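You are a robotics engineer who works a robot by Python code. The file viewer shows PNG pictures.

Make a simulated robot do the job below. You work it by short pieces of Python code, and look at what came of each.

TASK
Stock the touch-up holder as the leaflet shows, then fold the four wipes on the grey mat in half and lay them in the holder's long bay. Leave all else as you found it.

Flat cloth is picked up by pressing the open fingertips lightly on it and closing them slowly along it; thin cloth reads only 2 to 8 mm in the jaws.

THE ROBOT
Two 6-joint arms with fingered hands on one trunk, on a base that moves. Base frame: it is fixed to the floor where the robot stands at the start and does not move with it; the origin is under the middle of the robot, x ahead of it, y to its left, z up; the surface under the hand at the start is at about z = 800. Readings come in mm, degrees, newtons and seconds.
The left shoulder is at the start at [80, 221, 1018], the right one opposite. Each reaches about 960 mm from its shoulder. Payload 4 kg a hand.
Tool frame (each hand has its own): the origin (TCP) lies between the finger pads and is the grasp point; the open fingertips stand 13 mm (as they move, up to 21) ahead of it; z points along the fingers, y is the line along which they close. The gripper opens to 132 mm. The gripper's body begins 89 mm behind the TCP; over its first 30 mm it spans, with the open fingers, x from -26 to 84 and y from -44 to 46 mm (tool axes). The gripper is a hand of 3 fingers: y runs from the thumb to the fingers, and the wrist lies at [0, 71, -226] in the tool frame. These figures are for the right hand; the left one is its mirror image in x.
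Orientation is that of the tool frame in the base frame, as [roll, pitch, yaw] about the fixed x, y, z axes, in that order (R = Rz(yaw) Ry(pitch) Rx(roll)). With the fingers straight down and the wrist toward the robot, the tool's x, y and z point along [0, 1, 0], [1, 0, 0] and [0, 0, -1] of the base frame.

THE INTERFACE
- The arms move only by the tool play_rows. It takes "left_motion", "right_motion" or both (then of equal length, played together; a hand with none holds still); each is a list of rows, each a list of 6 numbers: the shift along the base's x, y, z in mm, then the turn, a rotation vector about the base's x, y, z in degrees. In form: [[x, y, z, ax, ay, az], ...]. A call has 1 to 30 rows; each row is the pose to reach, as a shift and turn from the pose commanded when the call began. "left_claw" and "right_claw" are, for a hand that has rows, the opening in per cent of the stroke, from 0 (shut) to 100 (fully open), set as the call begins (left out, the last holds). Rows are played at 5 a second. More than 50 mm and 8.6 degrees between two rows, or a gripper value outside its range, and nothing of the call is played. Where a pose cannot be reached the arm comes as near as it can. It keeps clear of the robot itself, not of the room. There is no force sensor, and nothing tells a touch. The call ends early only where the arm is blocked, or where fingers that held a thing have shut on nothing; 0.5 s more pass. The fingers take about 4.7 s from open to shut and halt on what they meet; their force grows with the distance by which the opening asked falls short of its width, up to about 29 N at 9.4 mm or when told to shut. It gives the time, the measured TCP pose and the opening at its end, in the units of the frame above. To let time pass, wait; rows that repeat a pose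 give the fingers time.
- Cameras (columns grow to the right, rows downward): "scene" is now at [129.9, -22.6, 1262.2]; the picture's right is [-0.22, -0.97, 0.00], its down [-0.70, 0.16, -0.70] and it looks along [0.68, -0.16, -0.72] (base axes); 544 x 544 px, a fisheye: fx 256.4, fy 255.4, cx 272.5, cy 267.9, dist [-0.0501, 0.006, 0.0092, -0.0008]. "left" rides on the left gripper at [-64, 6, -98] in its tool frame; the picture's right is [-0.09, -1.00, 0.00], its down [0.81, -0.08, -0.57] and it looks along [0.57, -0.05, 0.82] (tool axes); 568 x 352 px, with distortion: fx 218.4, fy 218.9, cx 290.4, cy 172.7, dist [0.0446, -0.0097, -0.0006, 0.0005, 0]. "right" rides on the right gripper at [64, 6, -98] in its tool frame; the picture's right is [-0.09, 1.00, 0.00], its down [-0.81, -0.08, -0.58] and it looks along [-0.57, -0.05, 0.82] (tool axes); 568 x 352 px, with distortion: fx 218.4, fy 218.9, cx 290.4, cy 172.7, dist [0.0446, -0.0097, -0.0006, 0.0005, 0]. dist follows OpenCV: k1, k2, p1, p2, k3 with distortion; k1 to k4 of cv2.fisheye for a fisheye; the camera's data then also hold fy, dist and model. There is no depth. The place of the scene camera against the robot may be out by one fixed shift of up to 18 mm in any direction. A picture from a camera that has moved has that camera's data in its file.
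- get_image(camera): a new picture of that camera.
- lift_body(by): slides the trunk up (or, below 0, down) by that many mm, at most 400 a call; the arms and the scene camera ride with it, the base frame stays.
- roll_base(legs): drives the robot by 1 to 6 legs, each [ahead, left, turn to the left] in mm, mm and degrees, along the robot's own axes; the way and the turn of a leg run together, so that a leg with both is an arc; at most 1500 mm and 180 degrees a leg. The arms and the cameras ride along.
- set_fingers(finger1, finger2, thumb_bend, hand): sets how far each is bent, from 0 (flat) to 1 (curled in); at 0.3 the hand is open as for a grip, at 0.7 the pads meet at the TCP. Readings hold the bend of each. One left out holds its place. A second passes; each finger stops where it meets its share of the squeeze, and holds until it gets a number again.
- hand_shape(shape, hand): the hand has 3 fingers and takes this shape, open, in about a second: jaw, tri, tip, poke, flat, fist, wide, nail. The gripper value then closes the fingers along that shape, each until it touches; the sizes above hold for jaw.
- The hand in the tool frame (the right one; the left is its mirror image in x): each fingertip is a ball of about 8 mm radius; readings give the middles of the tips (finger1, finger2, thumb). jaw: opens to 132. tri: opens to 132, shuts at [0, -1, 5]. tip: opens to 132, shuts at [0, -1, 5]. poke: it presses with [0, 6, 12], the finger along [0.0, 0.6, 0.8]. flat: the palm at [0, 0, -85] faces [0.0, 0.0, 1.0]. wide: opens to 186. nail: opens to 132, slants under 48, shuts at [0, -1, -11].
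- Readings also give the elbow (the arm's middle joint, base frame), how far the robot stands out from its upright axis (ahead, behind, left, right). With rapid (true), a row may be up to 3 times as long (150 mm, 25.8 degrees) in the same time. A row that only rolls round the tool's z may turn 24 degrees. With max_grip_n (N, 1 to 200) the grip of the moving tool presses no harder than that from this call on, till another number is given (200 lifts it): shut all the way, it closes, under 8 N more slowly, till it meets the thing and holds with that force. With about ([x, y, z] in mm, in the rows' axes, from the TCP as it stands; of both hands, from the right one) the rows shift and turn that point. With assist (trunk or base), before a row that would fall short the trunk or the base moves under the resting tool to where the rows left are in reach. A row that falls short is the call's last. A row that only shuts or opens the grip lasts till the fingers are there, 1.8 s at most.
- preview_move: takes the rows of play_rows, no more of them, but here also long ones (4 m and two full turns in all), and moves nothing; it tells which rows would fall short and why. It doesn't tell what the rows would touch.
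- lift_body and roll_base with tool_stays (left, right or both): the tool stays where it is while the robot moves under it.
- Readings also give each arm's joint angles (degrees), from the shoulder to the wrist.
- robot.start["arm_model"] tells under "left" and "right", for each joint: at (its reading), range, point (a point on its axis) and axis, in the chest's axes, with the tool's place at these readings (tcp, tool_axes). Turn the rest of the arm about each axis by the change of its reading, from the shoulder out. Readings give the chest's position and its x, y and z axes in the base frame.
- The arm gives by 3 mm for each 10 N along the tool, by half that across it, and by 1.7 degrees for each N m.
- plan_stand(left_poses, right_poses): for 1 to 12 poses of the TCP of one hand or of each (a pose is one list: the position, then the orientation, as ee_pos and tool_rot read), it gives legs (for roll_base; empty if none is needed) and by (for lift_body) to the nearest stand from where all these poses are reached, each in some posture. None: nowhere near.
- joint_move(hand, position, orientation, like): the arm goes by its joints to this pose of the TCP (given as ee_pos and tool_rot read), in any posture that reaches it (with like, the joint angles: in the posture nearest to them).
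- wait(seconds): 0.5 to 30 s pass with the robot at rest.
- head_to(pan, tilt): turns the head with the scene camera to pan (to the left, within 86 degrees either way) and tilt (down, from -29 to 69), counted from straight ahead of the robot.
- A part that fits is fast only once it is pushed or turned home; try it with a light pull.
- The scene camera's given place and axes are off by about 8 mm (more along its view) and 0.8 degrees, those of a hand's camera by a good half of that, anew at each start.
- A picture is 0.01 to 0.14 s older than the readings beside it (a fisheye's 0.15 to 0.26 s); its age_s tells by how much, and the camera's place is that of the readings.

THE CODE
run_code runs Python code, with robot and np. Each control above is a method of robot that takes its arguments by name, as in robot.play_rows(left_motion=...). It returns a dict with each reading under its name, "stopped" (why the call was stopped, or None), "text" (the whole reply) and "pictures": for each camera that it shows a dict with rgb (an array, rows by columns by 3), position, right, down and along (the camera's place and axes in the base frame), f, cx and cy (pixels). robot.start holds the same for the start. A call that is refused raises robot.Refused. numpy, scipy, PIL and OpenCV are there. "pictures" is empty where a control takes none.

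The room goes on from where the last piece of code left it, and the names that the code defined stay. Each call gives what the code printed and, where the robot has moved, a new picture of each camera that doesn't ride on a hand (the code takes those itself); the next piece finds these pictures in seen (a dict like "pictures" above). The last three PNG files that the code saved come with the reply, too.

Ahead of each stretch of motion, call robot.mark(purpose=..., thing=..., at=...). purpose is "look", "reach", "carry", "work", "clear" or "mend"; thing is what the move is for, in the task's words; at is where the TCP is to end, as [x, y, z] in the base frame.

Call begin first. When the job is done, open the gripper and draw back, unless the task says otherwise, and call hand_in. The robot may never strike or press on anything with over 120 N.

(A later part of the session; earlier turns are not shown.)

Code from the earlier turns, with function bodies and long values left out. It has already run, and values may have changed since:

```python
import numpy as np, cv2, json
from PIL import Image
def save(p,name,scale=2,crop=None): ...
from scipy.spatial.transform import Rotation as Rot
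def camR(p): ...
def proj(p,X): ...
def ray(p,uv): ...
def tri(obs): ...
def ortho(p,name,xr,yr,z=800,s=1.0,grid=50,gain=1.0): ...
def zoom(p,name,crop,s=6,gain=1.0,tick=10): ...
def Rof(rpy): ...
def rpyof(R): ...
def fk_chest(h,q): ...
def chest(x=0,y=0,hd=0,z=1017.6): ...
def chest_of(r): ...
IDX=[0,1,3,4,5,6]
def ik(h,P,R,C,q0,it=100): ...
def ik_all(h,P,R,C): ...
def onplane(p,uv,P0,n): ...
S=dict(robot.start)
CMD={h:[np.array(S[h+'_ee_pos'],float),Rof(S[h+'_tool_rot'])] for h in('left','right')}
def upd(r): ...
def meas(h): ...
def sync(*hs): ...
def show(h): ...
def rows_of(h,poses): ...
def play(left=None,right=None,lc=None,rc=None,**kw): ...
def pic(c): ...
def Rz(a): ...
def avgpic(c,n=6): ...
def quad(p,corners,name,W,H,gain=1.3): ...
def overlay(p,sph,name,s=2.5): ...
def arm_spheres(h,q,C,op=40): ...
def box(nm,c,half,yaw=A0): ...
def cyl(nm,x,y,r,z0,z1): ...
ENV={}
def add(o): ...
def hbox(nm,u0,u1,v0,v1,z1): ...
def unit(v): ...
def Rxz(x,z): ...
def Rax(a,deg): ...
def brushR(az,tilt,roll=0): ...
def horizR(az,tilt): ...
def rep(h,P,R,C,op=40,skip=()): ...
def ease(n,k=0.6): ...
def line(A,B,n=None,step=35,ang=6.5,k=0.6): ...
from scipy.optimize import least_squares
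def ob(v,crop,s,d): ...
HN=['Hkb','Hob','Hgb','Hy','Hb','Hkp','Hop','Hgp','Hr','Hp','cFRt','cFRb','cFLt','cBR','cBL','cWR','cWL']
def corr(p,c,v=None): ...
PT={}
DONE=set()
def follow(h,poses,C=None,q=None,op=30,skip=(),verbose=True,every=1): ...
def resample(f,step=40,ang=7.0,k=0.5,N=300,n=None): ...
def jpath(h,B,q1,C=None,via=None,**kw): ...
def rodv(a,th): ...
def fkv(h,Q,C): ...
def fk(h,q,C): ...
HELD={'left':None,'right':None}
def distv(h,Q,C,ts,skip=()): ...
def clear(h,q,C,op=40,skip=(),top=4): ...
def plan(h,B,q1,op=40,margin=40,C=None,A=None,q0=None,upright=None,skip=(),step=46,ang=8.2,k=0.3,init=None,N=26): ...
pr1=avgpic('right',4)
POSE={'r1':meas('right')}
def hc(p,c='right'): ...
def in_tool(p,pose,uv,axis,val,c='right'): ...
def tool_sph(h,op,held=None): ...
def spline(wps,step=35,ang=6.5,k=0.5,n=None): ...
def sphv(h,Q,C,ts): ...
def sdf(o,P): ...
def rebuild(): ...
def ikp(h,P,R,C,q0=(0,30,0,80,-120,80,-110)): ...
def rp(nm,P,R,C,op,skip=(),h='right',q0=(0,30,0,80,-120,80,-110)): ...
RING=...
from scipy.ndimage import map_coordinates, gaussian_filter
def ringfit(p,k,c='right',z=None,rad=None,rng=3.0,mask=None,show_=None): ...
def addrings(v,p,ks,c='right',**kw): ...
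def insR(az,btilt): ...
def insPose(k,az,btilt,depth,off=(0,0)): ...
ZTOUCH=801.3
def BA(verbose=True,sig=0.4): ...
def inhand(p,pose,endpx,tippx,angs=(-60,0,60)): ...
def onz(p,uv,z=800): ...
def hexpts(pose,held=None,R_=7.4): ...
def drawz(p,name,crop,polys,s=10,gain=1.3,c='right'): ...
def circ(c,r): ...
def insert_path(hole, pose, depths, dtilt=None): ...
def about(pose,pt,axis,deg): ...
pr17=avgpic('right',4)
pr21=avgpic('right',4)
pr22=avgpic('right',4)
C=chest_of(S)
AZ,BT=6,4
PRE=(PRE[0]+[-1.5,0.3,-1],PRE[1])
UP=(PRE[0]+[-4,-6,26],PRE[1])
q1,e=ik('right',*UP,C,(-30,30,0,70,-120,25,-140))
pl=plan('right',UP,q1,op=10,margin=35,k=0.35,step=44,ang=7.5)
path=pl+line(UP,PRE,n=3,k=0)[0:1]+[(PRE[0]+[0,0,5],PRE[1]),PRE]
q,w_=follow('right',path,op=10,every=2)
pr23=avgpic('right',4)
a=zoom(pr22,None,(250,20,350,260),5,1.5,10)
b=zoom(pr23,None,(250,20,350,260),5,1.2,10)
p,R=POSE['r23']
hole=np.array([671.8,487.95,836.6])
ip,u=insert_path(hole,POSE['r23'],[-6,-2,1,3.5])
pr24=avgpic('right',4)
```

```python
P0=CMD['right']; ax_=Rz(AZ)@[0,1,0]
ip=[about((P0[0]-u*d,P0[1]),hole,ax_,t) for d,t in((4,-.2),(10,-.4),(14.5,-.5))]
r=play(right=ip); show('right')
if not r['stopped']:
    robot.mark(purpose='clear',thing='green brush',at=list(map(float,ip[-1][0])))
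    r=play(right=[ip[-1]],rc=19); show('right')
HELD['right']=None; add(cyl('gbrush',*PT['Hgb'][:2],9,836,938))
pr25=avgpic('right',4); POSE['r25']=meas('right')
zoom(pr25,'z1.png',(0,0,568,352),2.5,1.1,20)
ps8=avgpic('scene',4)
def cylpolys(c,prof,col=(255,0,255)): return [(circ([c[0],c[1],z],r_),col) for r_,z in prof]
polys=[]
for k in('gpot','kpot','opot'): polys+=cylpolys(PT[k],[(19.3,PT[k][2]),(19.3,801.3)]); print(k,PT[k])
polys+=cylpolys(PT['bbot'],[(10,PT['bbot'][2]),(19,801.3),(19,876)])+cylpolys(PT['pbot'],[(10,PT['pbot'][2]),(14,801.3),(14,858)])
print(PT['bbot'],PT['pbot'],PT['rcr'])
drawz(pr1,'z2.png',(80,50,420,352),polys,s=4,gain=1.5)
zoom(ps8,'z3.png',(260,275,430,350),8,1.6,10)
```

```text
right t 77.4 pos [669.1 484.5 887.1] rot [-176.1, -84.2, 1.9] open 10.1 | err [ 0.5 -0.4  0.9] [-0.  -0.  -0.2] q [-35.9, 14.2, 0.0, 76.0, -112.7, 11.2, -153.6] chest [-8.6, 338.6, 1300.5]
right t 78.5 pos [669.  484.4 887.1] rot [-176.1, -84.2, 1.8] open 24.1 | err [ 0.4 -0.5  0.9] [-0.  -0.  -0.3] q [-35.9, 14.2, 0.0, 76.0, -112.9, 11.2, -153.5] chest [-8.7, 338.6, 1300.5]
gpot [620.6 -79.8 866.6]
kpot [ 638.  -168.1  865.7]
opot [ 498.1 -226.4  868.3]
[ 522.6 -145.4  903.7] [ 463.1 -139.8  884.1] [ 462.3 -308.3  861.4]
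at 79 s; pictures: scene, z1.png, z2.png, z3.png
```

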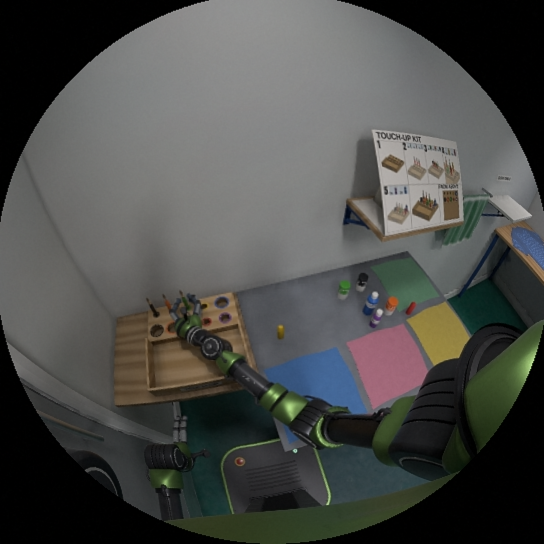

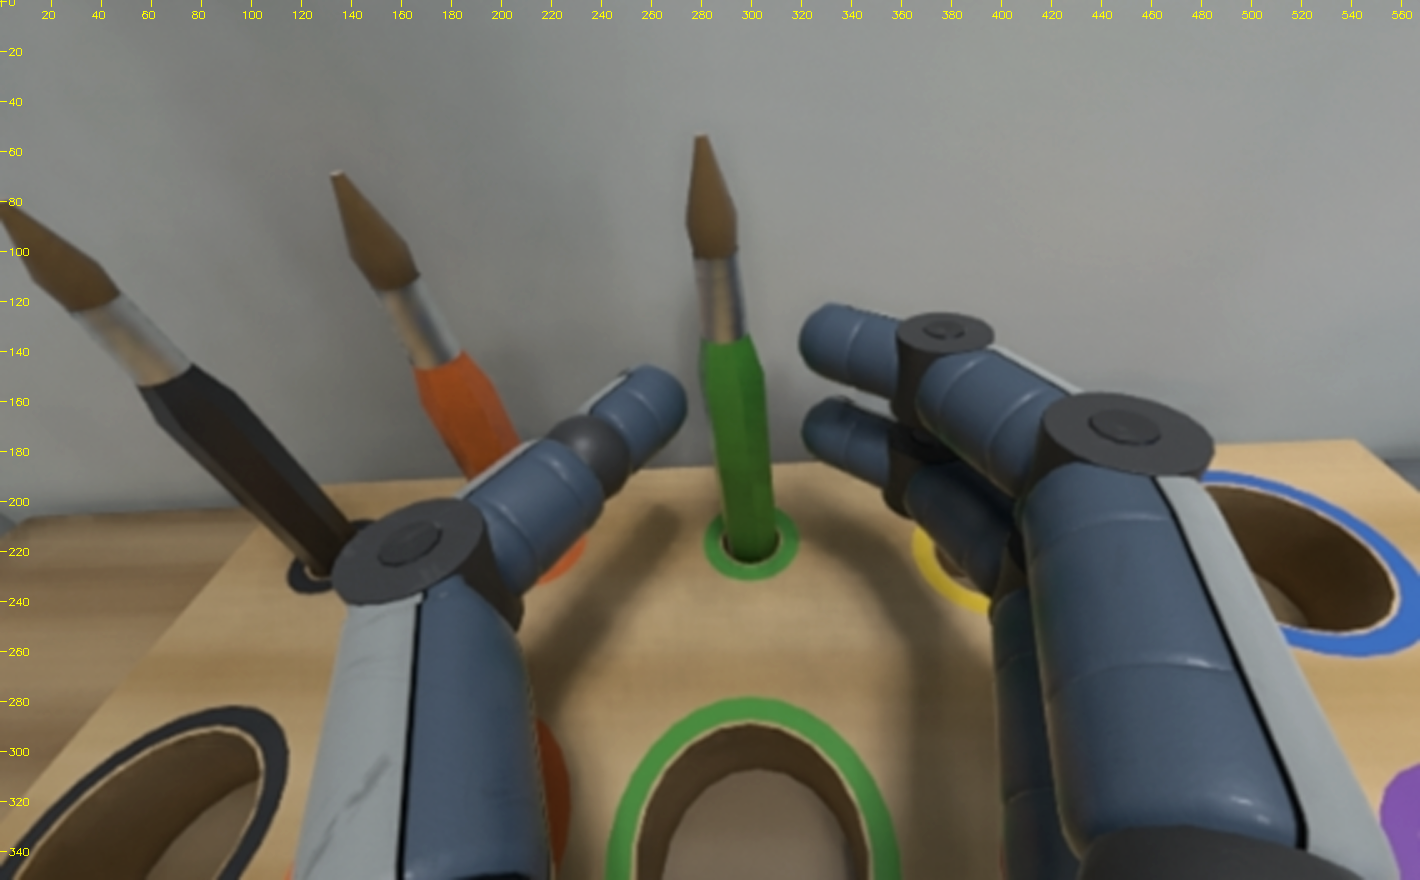

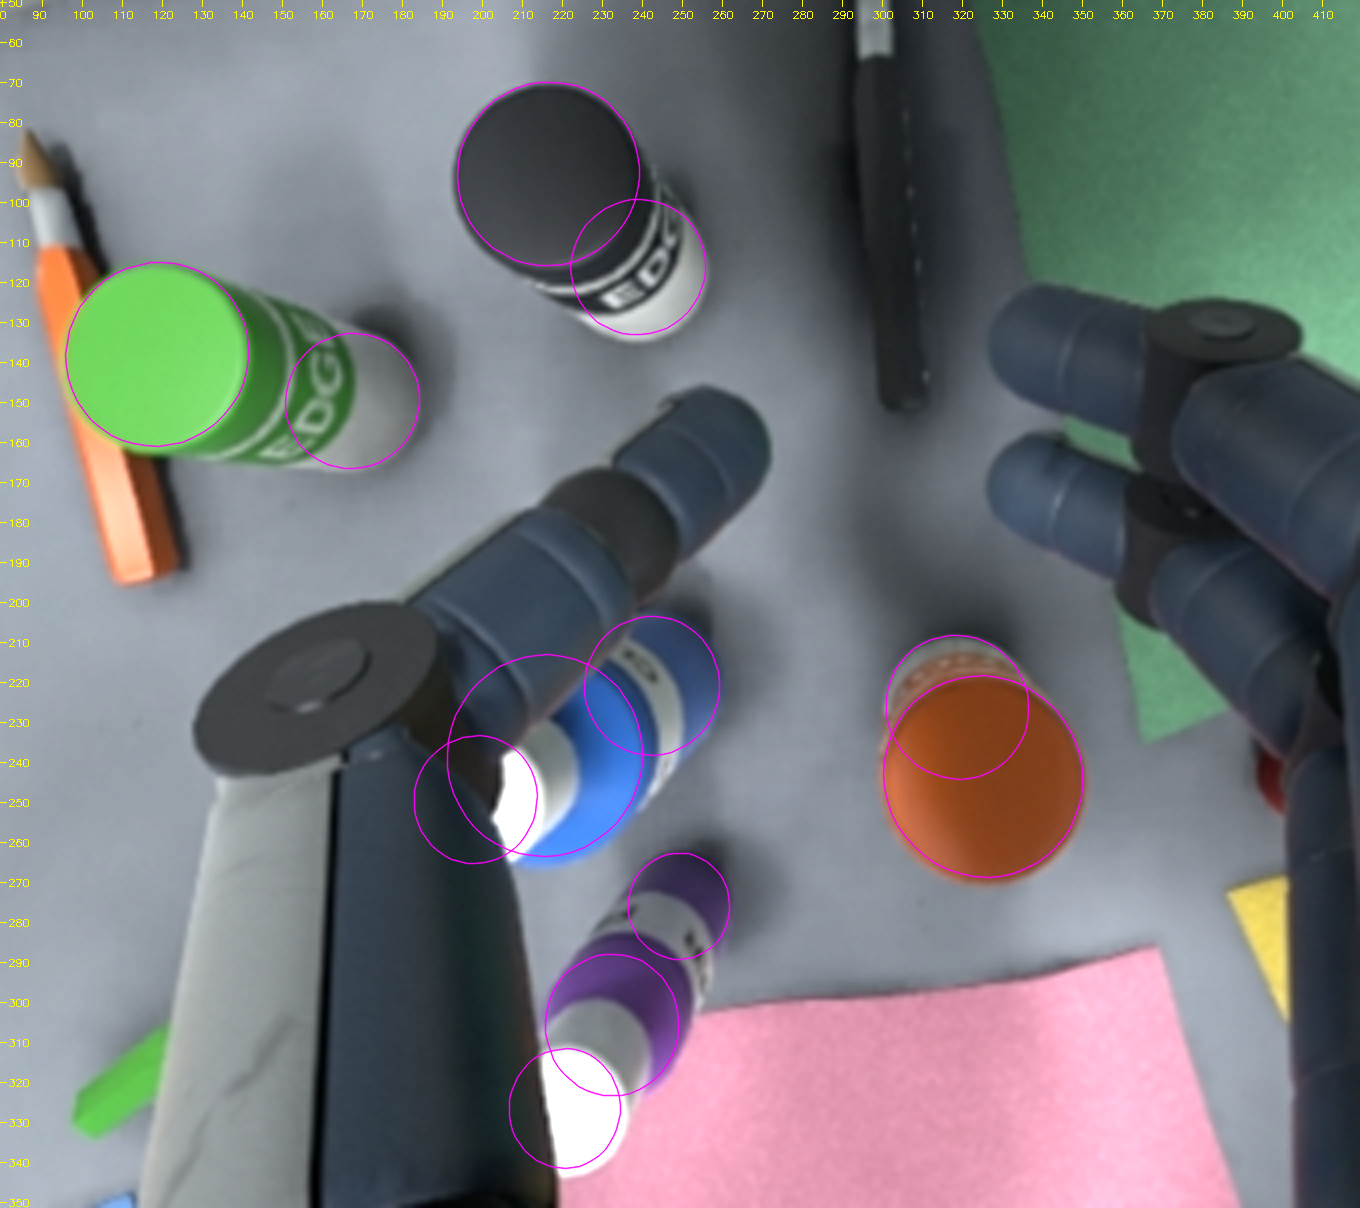

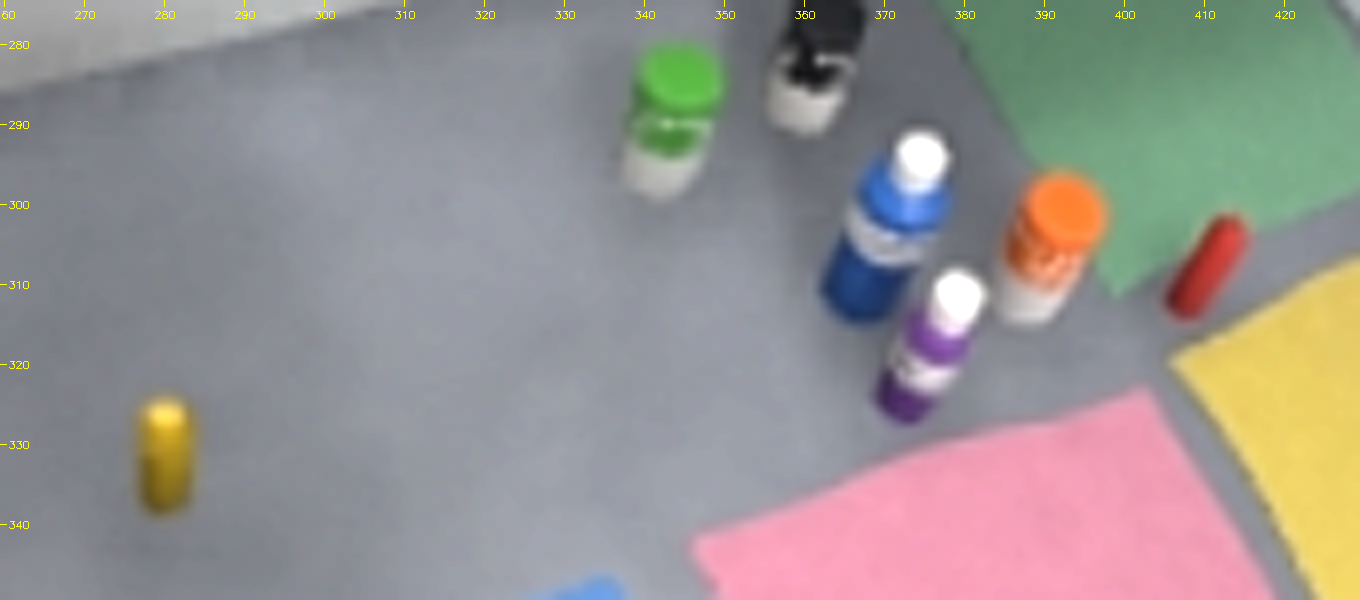

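```python
for v,p_,ks in(('r17',pr17,['Hob']),('r23',pr23,['Hgb']),('r25',pr25,['Hgb','Hgp','Hb','Hkp'])): addrings(v,p_,ks,rng=2.2)
BA(False)
for k in HN[:10]: print(k,PT[k],end='; ')
print()
ENV0=dict(ENV); rebuild()
PT['ycr']=np.r_[onz(hc(ps8,'scene'),[[280.2,326.2]],863)[0]]; print(PT['ycr']); add(cyl('ycr',*PT['ycr'][:2],11,801,871))
C=chest_of(S)
def gpose(c,zg,az,tl):
    R=horizR(az,tl); return np.array([c[0],c[1],zg])-R[:,2]*4.5,R
def scan(c,zg,op,skip,azs,tls,q0=(0,30,0,80,-120,80,-110)):
    for tl in tls:
        for az in azs:
            P=gpose(c,zg,az,tl); q,e=ik('right',*P,C,q0); print('  ',az,tl,np.round(q[IDX]),'e%.0f'%e,clear('right',q,C,op,skip,2))
print('kpot');scan(PT['kpot'],851,54,('kpot',),(-50,-35,-20,0),(45,58))
print('Hkp');scan(PT['Hkp'],861,50,(),(10,25,40),(45,58))
```

```text
Hob [668.3 549.7 836.6] d [-1.3 -0.   0. ] r 13.4 24
Hgb [671.6 488.2 836.6] d [-1.5  0.6  0. ] r 13.5 29
Hgb [671.7 487.9 836.6] d [-1.4  0.3  0. ] r 13.4 39
Hgp [602.1 484.4 836.6] d [-0.9  0.5  0. ] r 26.6 32
Hb [670.9 362.2 836.6] d [-1.3  0.8  0. ] r 26.7 19
Hkp [596.1 607.1 836.6] d [-0.3 -0.7  0. ] r 26.4 39
scene [12.51, -1.34, -7.53, 0.04, -0.23, 0.66] sd [2.07, 2.23, 1.18, 0.19, 0.14, 0.09]
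left [0.0, -0.0, -0.0, -0.0, -0.0, -0.0] sd [3.5, 3.5, 4.0, 0.4, 0.4, 0.4]
right [-5.45, 0.94, -1.63, -0.4, 0.16, 0.11] sd [0.58, 0.65, 0.74, 0.17, 0.1, 0.12]
[801.4 835.7] [0.5 1. ]
Hkb [666.4 611.8 835.7]; Hob [669.4 549.8 835.7]; Hgb [672.7 487.8 835.7]; Hy [669.2 426.5 835.7]; Hb [672.2 361.6 835.7]; Hkp [596.4 607.9 835.7]; Hop [599.5 545.9 835.7]; Hgp [602.7 484.2 835.7]; Hr [600.9 423.1 835.7]; Hp [604.2 357.8 835.7]; 
wall yaw 3.124338178079093 holder yaw 1.796740807533975 mat z 801.4206846185755
[512.8 190.2 863. ]
kpot
   -50 45 [  26.   13.   95. -153.   57.  -88.] e0 [(16, 'bbot2', 'f2'), (20, 'bbot', 'f2')]
   -35 45 [  32.   14.   93. -138.   68. -106.] e0 [(11, 'bbot', 'lug'), (12, 'gpot', 'thumb')]
   -20 45 [  37.   18.   88. -128.   80. -121.] e0 [(-8, 'bbot', 'lug'), (8, 'gpot', 'thumb')]
   0 45 [  41.   26.   76. -122.   97. -138.] e0 [(-2, 'bbot', 'lug'), (12, 'bbot2', 'lug')]
   -50 58 [  28.   20.   91. -151.   70.  -80.] e0 [(27, 'bbot2', 'f2'), (30, 'bbot', 'f2')]
   -35 58 [  32.   22.   88. -141.   79.  -96.] e0 [(21, 'gpot', 'thumb'), (25, 'bbot', 'lug')]
   -20 58 [  35.   25.   83. -133.   90. -110.] e0 [(15, 'gpot', 'thumb'), (17, 'bbot', 'lug')]
   0 58 [  38.   32.   72. -129.  103. -128.] e0 [(14, 'gpot', 'thumb'), (20, 'bbot', 'lug')]
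Hkp
   10 45 [ -46.   27.   76. -164.   48.  -76.] e0 [(8, 'hblock', 'f2'), (13, 'hleft', 'thumb')]
   25 45 [ -41.   27.   76. -146.   56.  -98.] e0 [(6, 'hleft', 'thumb'), (8, 'hblock', 'f2')]
   40 45 [ -37.   29.   73. -133.   68. -115.] e0 [(1, 'hleft', 'thumb'), (8, 'hblock', 'f2')]
   10 58 [ -44.   34.   71. -159.   59.  -72.] e0 [(10, 'hblock', 'f2'), (17, 'hleft', 'thumb')]
   25 58 [ -40.   34.   69. -146.   67.  -90.] e0 [(9, 'hleft', 'thumb'), (10, 'hblock', 'f2')]
   40 58 [ -37.   37.   65. -137.   77. -106.] e0 [(3, 'hleft', 'thumb'), (10, 'hblock', 'f2')]
at 79 s; pictures: none, as the robot has not moved
```

```python
def goto(B,op,out=None,margin=40,rc=None,q1=None,k=0.5,tail=None,minc=6,run=True,upright=None,skip=(),step=46,ang=8.0):
    C=chest_of(S); pre=out or []
    A=pre[-1] if pre else CMD['right']; q=follow('right',pre,op=op,verbose=False)[0] if pre else None
    q1,e=ik('right',*B,C,(0,30,0,80,-130,80,-100) if q1 is None else q1); assert e<1,e
    pl=plan('right',B,q1,op=op,margin=margin,A=A,q0=q,k=k,upright=upright,skip=skip,step=step,ang=ang)
    path=pre+pl+(tail or [])
    qq=np.array(S['right_joint angles'],float); L=[]; bad=False
    for p_,R_ in path:
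        qq,e=ik('right',p_,R_,C,qq); L.append(clear('right',qq,C,op,skip,1)[0]); bad|=e>1
    print(len(path),'rows; clear:',[(i,)+l for i,l in enumerate(L) if l[0]<margin*.6],'q',np.round(qq[IDX]),'bad',bad)
    pv=robot.preview_move(right_motion=rows_of('right',path[:30]))['text'].split('\n')[0]; print(pv)
    if run and not bad and min(l[0] for l in L[len(pre):])>=minc and 'every row' in pv:
        r=play(right=path,rc=rc); show('right'); return r
    print('NOT RUN'); return path
zt=CMD['right'][1][:,2]
OUT=(CMD['right'][0]-zt*36+[0,0,24],Rax(Rz(AZ)@[0,1,0],3)@CMD['right'][1])
GP=gpose(PT['kpot'],851,-40,57); PG=(GP[0]-GP[1][:,2]*30+[0,0,4],horizR(-40,53))
robot.mark(purpose='reach',thing='black pot',at=list(map(float,GP[0])))
r=goto(PG,54,out=line(CMD['right'],OUT,n=2,k=0),rc=41,run=False,margin=35)
```

```text
21 rows; clear: [(0, 18, 'obrush', 'thumb'), (19, 16, 'kpot', 'f2'), (20, 15, 'kpot', 'thumb')] q [  30.   17.   98. -145.   76.  -91.] bad False
every row is in reach
NOT RUN
at 79 s; pictures: scene
```

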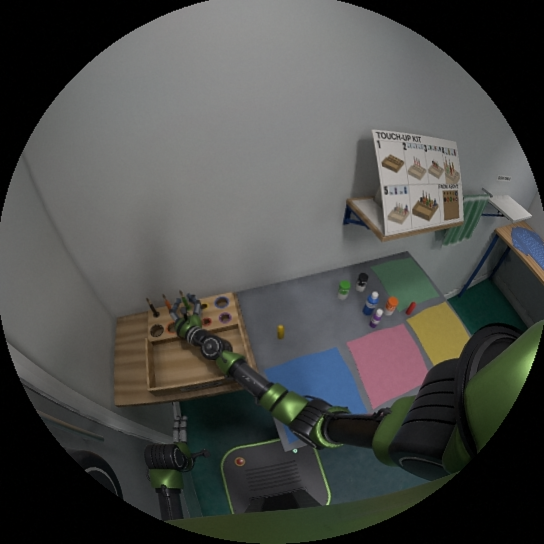

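```python
play(right=r,rc=41); show('right')
def lidfit(p,c,z,rad=19.8,rng=3,mask=None):
    PT['_l']=np.array([c[0],c[1],z]); RING['_l']=(0,rad)
    q=hc(p); c0=np.array(c[:2],float); im=p['rgb'].astype(float); a=np.linspace(0,2*np.pi,90,endpoint=False); U=np.stack([np.cos(a),np.sin(a)],1)
    for rg in(rng,2.0):
        rs=np.arange(rad-rg,rad+rg+.01,.1); X=np.concatenate([c0+U[:,None]*rs[None,:,None],np.full((90,len(rs),1),z)],2); uv=np.nan_to_num(proj(q,X))
        v=np.stack([map_coordinates(im[...,j],[uv[...,1],uv[...,0]],order=3) for j in range(3)],-1)
        g=np.linalg.norm(gaussian_filter(v,(0,3,0),order=(0,1,0),mode='nearest'),axis=2); j=g.argmax(1); ok=(j>0)&(j<len(rs)-1)&(g.max(1)>.4)
        P=c0+U*rs[j][:,None]
        s=least_squares(lambda x:np.r_[np.linalg.norm(P[ok]-x[:2],axis=1)-x[2],(x[2]-rad)*2],np.r_[c0,rad],loss='cauchy',f_scale=.3); c0=s.x[:2]
    return np.r_[c0,z],s.x[2],int((np.abs(s.fun)<.5).sum())
pr26=avgpic('right',4); POSE['r26']=meas('right')
c,rad,n=lidfit(pr26,PT['kpot'],866.5); print(c,rad,n,PT['kpot'])
drawz(pr26,'z1.png',(150,20,450,260),cylpolys(c,[(19.8,866.5),(19.8,801.3)]),s=4,gain=1.8)
```

```text
right t 84.0 pos [ 623.6 -155.8  885.1] rot [179.9, -36.8, -40.0] open 53.6 | err [0.  0.3 1.2] [ 0.1  0.2 -0.1] q [30.2, 16.9, 0.0, 98.8, -145.0, 76.2, -90.3] chest [-8.6, 337.0, 1300.5]
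[ 636.1 -167.6  866.5] 19.78212429101868 89 [ 637.9 -168.1  865.4]
at 84 s; pictures: scene, z1.png
```

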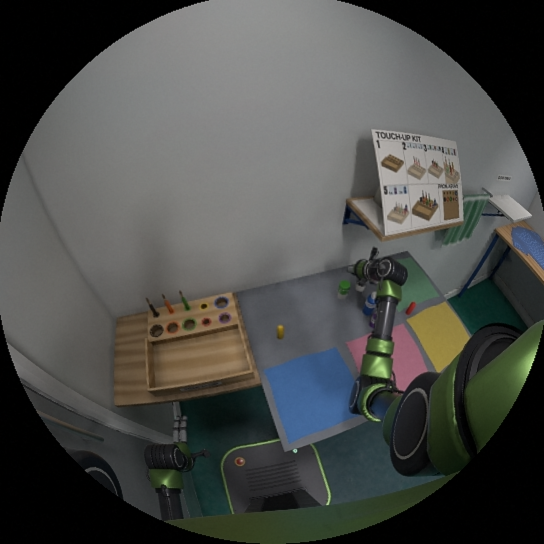

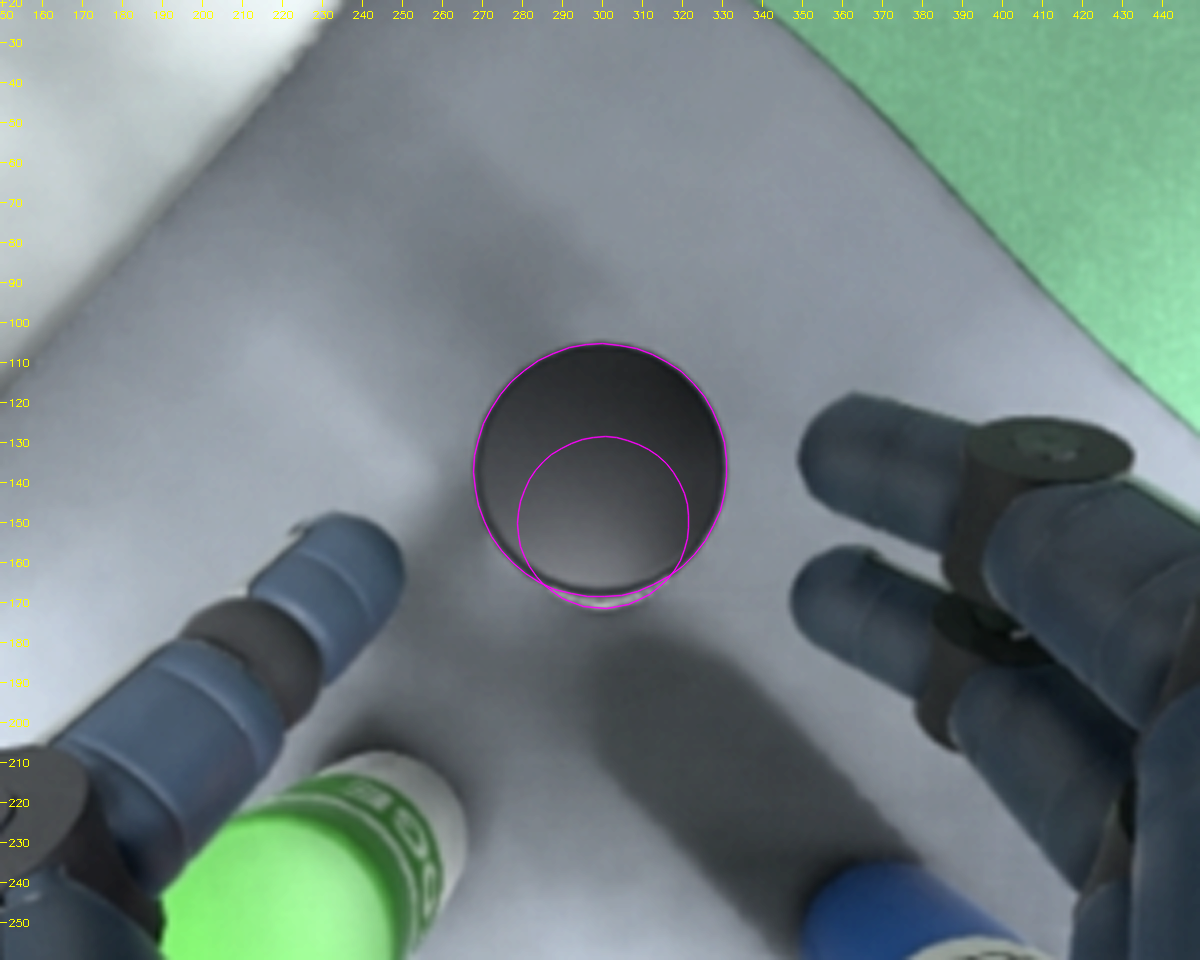

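```python
def grasp(c,zg,az,tl,force=12,n=4):
    err=meas('right')[0]-CMD['right'][0]
    GP=gpose(c,zg,az,tl); GP=(GP[0]-err*0.8,GP[1])
    r=play(right=line(CMD['right'],GP,n=n,k=0.8))
    if r['stopped']: return None
    r=play(right=[GP],rc=0,max_grip_n=force); show('right'); print(S['right_fingertips'])
    return GP
def sethold(p,pose,c,ztop,rad,rfit=None,rng=3):
    c2,r_,n=lidfit(p,c,ztop,rfit or rad,rng); print('top',c2,'r %.1f'%r_,n,'moved',c2[:2]-c[:2])
    HELD['right']=((np.r_[c2[:2],ZTOUCH]-pose[0])@pose[1],(c2-pose[0])@pose[1],rad); return c2
GP=grasp(c,851,-40,57)
pr27=avgpic('right',4); POSE['r27']=meas('right')
c2=sethold(pr27,POSE['r27'],c,866.5,19.8)
drawz(pr27,'z1.png',(150,20,450,260),cylpolys(c2,[(19.8,866.5),(19.8,801.3)]),s=4,gain=1.8)
```

```text
right t 86.8 pos [ 634.5 -166.3  854.3] rot [180.0, -33.1, -40.2] open 34.2 | err [ 0.3 -0.1  0.5] [-0.1 -0.1 -0.2] q [30.8, 19.8, 0.0, 90.6, -143.9, 75.0, -91.5] chest [-8.4, 336.9, 1300.5]
[[11.6, 25.9, 5.2], [-11.8, 25.5, 5.7], [0.3, -23.7, 3.7]]
top [ 634.2 -170.1  866.5] r 19.4 69 moved [-1.8 -2.5]
at 87 s; pictures: scene, z1.png
```

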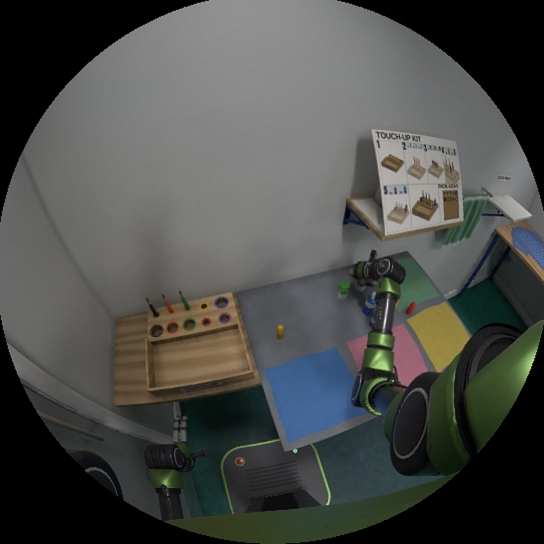

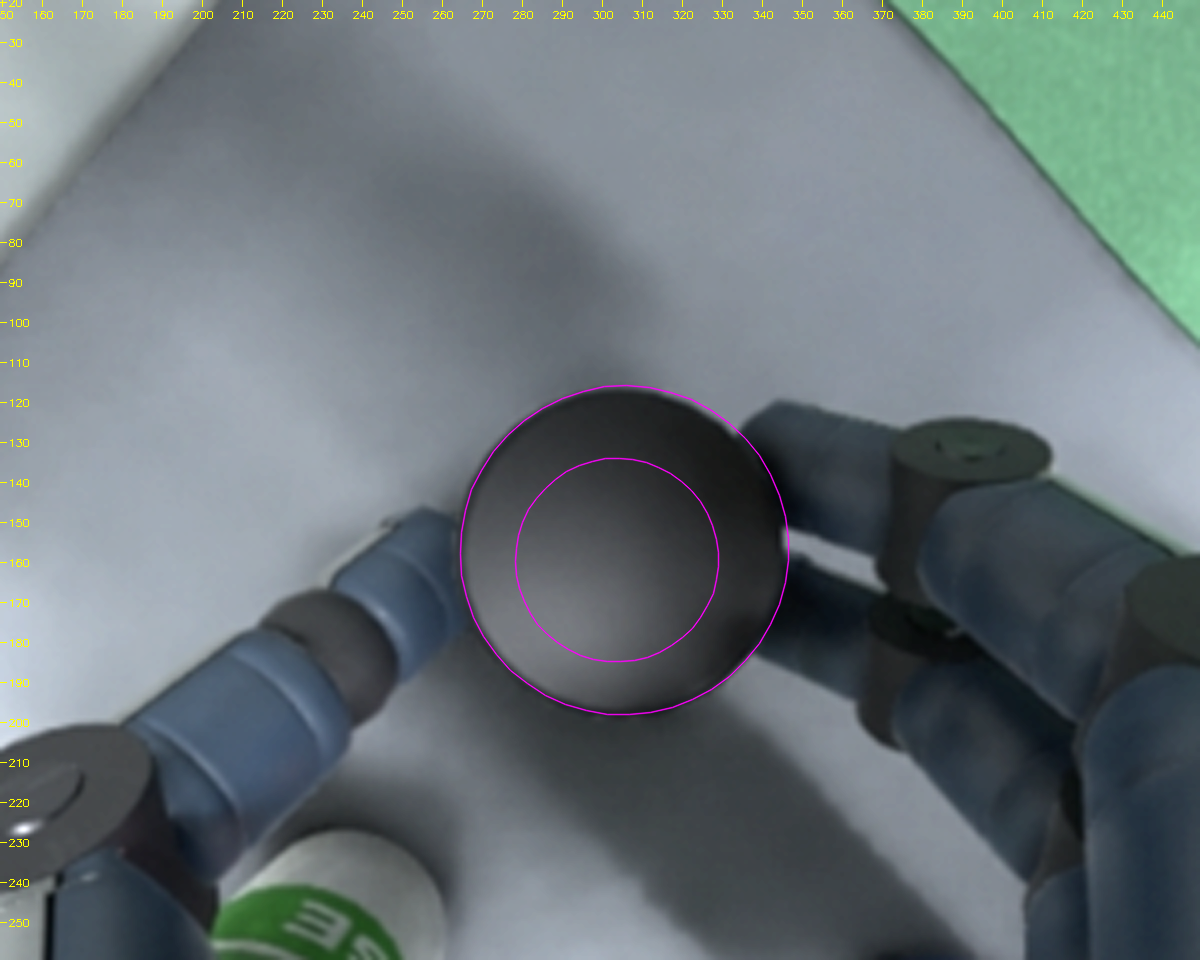

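```python
a=ortho(hc(pr26),None,(540,680),(-260,-120),801.3,5,grid=0,gain=2); b=ortho(hc(pr27),None,(540,680),(-260,-120),801.3,5,grid=0,gain=2)
im=np.concatenate([a,b],1)
for x0 in(0,700):
    for i in range(0,700,100): cv2.line(im,(x0+i,0),(x0+i,700),(255,255,0),1); cv2.line(im,(x0,i),(x0+700,i),(255,255,0),1)
Image.fromarray(im).save('z1.png')
ps9=avgpic('scene',4); zoom(ps9,'z2.png',(330,240,420,320),12,1.8,10)
```

```text
at 87 s; pictures: z1.png, z2.png
```

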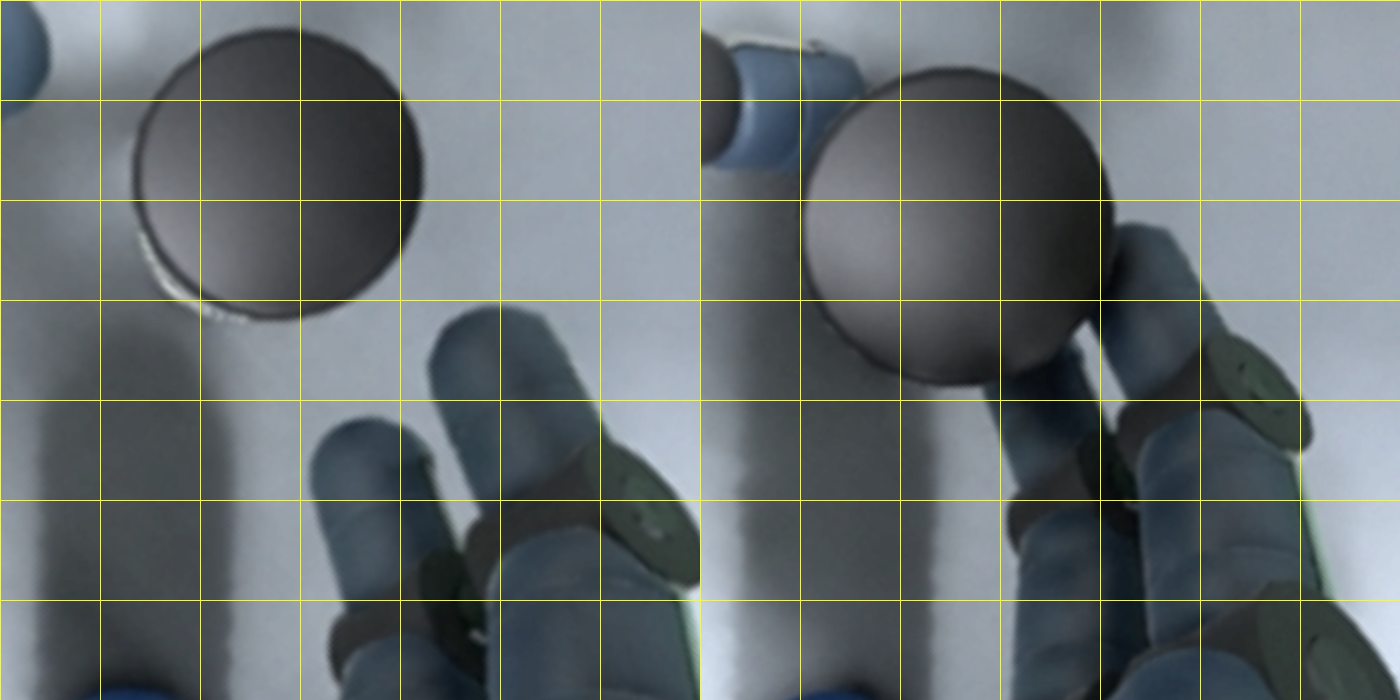

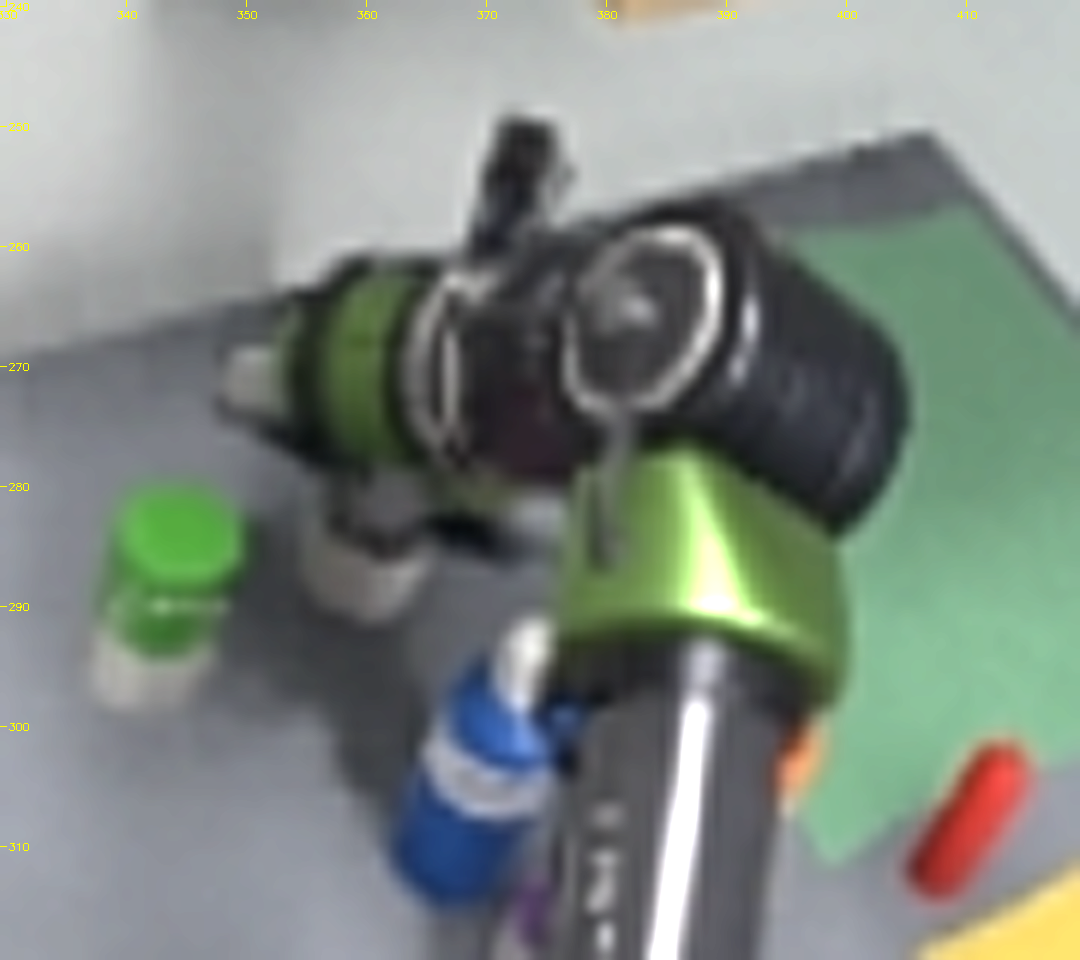

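```python
crop=(333,275,372,303)
a=zoom(ps8,None,crop,18,1.5,5); b=zoom(ps9,None,crop,18,2.0,5)
for im,pp in((a,ps8),(b,ps9)):
    q=hc(pp,'scene')
    for cc,col in((c,(255,0,255)),(c2,(0,255,255)),(PT['gpot'],(255,0,255))):
        uv=(proj(q,circ([cc[0],cc[1],801.3],19.5))-crop[:2]+.5)*18; cv2.polylines(im,[np.int32(uv)],True,col,1,cv2.LINE_AA)
Image.fromarray(np.concatenate([a,b],1)).save('z1.png')
print(proj(hc(ps9,'scene'),[[c[0],c[1],801],[c2[0],c2[1],801]]))
```

```text
[[359.1 287.4]
 [359.8 287.6]]
at 87 s; pictures: z1.png
```

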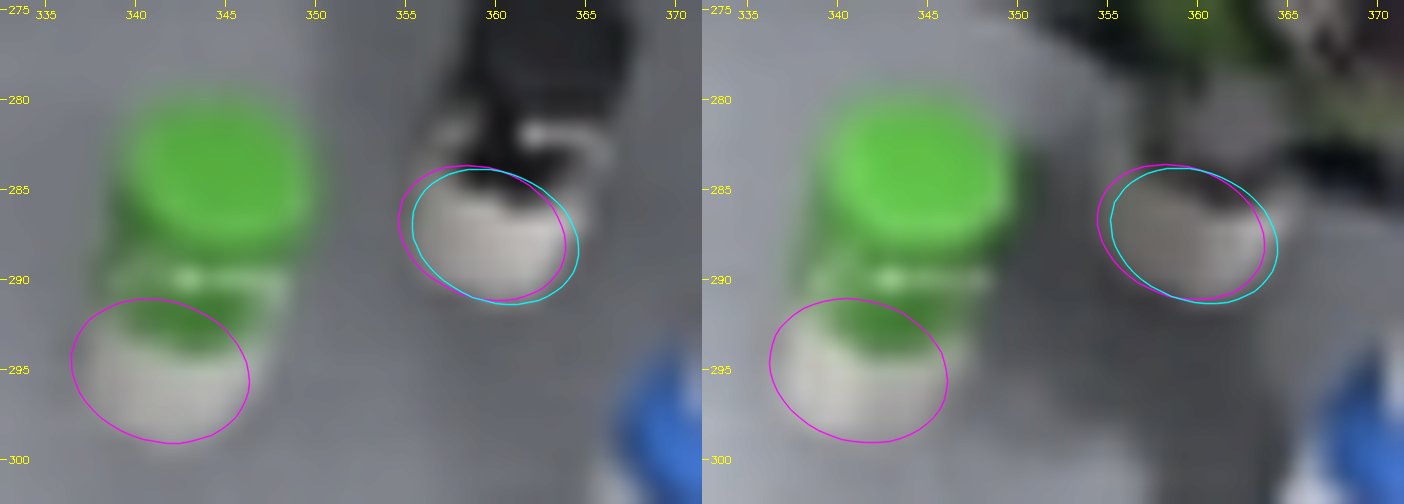

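```python
def holdfrom(pose,foot,top,rad): HELD['right']=((np.r_[foot[:2],ZTOUCH]-pose[0])@pose[1],(top-pose[0])@pose[1],rad); print(HELD['right'])
holdfrom(POSE['r27'],c+0.15*(c2-c),c2,19.8)
def tool_sph(h,op,held=None,_old=tool_sph):
    P,r,nm=_old(h,op,None)
    if held is not None:
        a,b,rr=held; u=unit(b-a); L=np.linalg.norm(b-a)
        if rr<=8: H=[a+u*t for t in np.linspace(0,L,8)]; R_=[rr]*8
        else:
            H=[a+u*t for t in np.linspace(rr,L-rr*.6,4)]; R_=[rr]*4
            e1=unit(np.cross(u,[0,1,0]));e2=np.cross(u,e1)
            for t in np.radians(np.arange(0,360,45)): H.append(a+u*3+(rr-3)*(np.cos(t)*e1+np.sin(t)*e2)); R_.append(3)
        P=np.r_[P,np.array(H)]; r=np.r_[r,R_]; nm=nm+['held']*len(H)
    return P,r,nm
def plPose(k,az,tl,depth):
    a,b,_=HELD['right']; R=horizR(az,tl); R=Rot.align_vectors([[0,0,1]],[R@unit(b-a)])[0].as_matrix()@R
    return PT[k]-[0,0,depth]-R@a,R
del ENV['kpot']; DONE.add('kpot')
PRE=plPose('Hkp',17,57,-9); UP=(PRE[0]+[-2,-4,26],PRE[1])
P0=CMD['right']; out=[(P0[0]+[0,0,8],P0[1]),(P0[0]+[-2,1,24],P0[1])]
robot.mark(purpose='carry',thing='black pot',at=list(map(float,plPose('Hkp',17,57,24)[0])))
upv=unit(HELD['right'][1]-HELD['right'][0])
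path=goto(UP,36,out=out,margin=30,tail=[(PRE[0]+[0,-1,12],PRE[1]),(PRE[0]+[0,0,4],PRE[1]),PRE],upright=upv*0.4,k=0.3,run=False,q1=(-40,30,0,70,-150,60,-85))
follow('right',path,op=36,every=2);
```

```text
(array([-27.2,   0.4,  45.5]), array([ 8.5,  3.1, -9. ]), 19.8)
26 rows; clear: [(0, 7, 'mat', 'held'), (24, 13, 'hblock', 'held'), (25, 9, 'hblock', 'held')] q [ -43.   35.   74. -156.   66.  -78.] bad False
every row is in reach
NOT RUN
0 [ 634. -166.  862.] [  31.   20.   91. -144.   76.  -91.] e0.0 dq1 [(7, 'mat', 'held'), (28, 'gpot', 'thumb'), (31, 'bbot', 'f2')]
2 [ 650. -149.  884.] [  28.   19.   94. -145.   73.  -91.] e0.0 dq5 [(28, 'mat', 'held'), (28, 'shelf', 'wrist'), (38, 'gpot', 'thumb')]
4 [680. -95. 901.] [  22.   18.   96. -147.   69.  -90.] e0.0 dq3 [(29, 'gpot', 'held'), (39, 'shelf', 'fore'), (43, 'br1b', 'cam')]
6 [694. -24. 916.] [  14.   20.   99. -151.   73.  -84.] e0.0 dq4 [(32, 'wall', 'thumb'), (51, 'gpot', 'f2'), (51, 'shelf', 'wrist')]
8 [691.  57. 928.] [   6.   21.  101. -155.   79.  -77.] e0.0 dq4 [(32, 'wall', 'thumb'), (74, 'mat', 'held'), (106, 'shelf', 'wrist')]
10 [676. 143. 936.] [  -3.   22.  103. -158.   84.  -71.] e0.0 dq4 [(44, 'wall', 'thumb'), (81, 'mat', 'held'), (141, 'ycr', 'held')]
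12 [656. 231. 937.] [ -12.   21.  105. -160.   85.  -69.] e0.0 dq4 [(59, 'wall', 'cam'), (82, 'mat', 'held'), (83, 'hblock', 'held')]
14 [637. 318. 933.] [ -20.   20.  105. -160.   82.  -69.] e0.0 dq4 [(44, 'hblock', 'held'), (52, 'hright', 'held'), (75, 'wall', 'held')]
16 [623. 401. 925.] [ -28.   21.  101. -159.   77.  -71.] e0.0 dq4 [(36, 'hblock', 'held'), (58, 'gbrush', 'thumb'), (78, 'side', 'held')]
18 [613. 479. 920.] [ -34.   24.   94. -158.   73.  -74.] e0.0 dq4 [(28, 'gbrush', 'held'), (31, 'hblock', 'held'), (55, 'obrush', 'thumb')]
20 [604. 548. 919.] [ -39.   30.   86. -157.   71.  -75.] e0.0 dq4 [(30, 'hblock', 'held'), (34, 'obrush', 'held'), (46, 'gbrush', 'f1')]
22 [592. 606. 924.] [ -43.   35.   78. -157.   70.  -76.] e0.0 dq4 [(27, 'hleft', 'held'), (35, 'hblock', 'held'), (44, 'kbrush', 'held')]
24 [594. 610. 902.] [ -43.   35.   74. -156.   67.  -78.] e0.0 dq1 [(13, 'hblock', 'held'), (22, 'hleft', 'held'), (40, 'kbrush', 'f1')]
25 [594. 610. 898.] [ -43.   35.   74. -156.   66.  -78.] e0.0 dq1 [(9, 'hblock', 'held'), (22, 'hleft', 'held'), (40, 'kbrush', 'f1')]
at 87 s; pictures: scene
```

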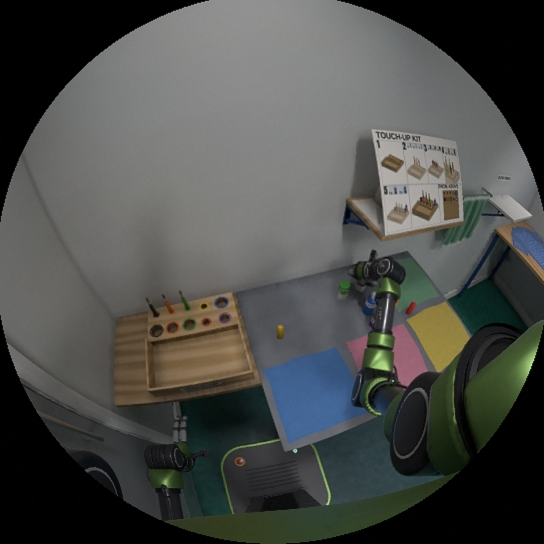

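```python
r=play(right=path); show('right'); print(S['right_fingertips'])
pr28=avgpic('right',4); POSE['r28']=meas('right')
def heldcheck(p,pose,rfit=None):
    a,b,rad=HELD['right']; top=pose[0]+pose[1]@b
    c_,r_,n=lidfit(p,top,top[2],rfit or rad,2.5); print('top seen - expected',c_-top,'r %.1f'%r_,n,'foot',pose[0]+pose[1]@a); return c_-top
dl=heldcheck(pr28,POSE['r28'])
for k in('Hop','Hgp','Hkb','Hob'):
    try: X,rad,n=ringfit(pr28,k,rng=2.2); print(k,X-PT[k],round(rad,1),n)
    except Exception as e: print(k,'-')
p,R=POSE['r28']
drawz(pr28,'z1.png',(100,0,568,330),[(circ(PT[k],RING[k][1]),(255,0,255)) for k in('Hkp','Hop','Hgp','Hkb','Hob')]+[(circ(p+R@HELD['right'][1],19.8),(0,255,255))],s=3,gain=1.3)
ps10=avgpic('scene',4); zoom(ps10,'z2.png',(120,280,210,360),12,1.6,10)
```

```text
right t 93.2 pos [593.3 609.8 898.6] rot [177.3, -33.3, 18.3] open 34.2 | err [-0.2  0.   1. ] [ 0.1 -0.  -0.2] q [-43.4, 34.5, 0.0, 74.9, -156.5, 66.7, -77.6] chest [-8.3, 339.2, 1300.5]
[[11.6, 25.9, 5.2], [-11.8, 25.5, 5.7], [0.3, -23.7, 3.7]]
top seen - expected [-0.9  1.2  0. ] r 19.4 74 foot [596.2 608.1 845.7]
Hop [ 0.3 -0.2  0. ] 28.0 18
Hgp [-0.8  1.4  0. ] 29.0 17
Hkb [ 0.7 -0.2  0. ] 13.6 48
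Hob [ 0.9 -0.5  0. ] 13.6 50
at 93 s; pictures: scene, z1.png, z2.png
```

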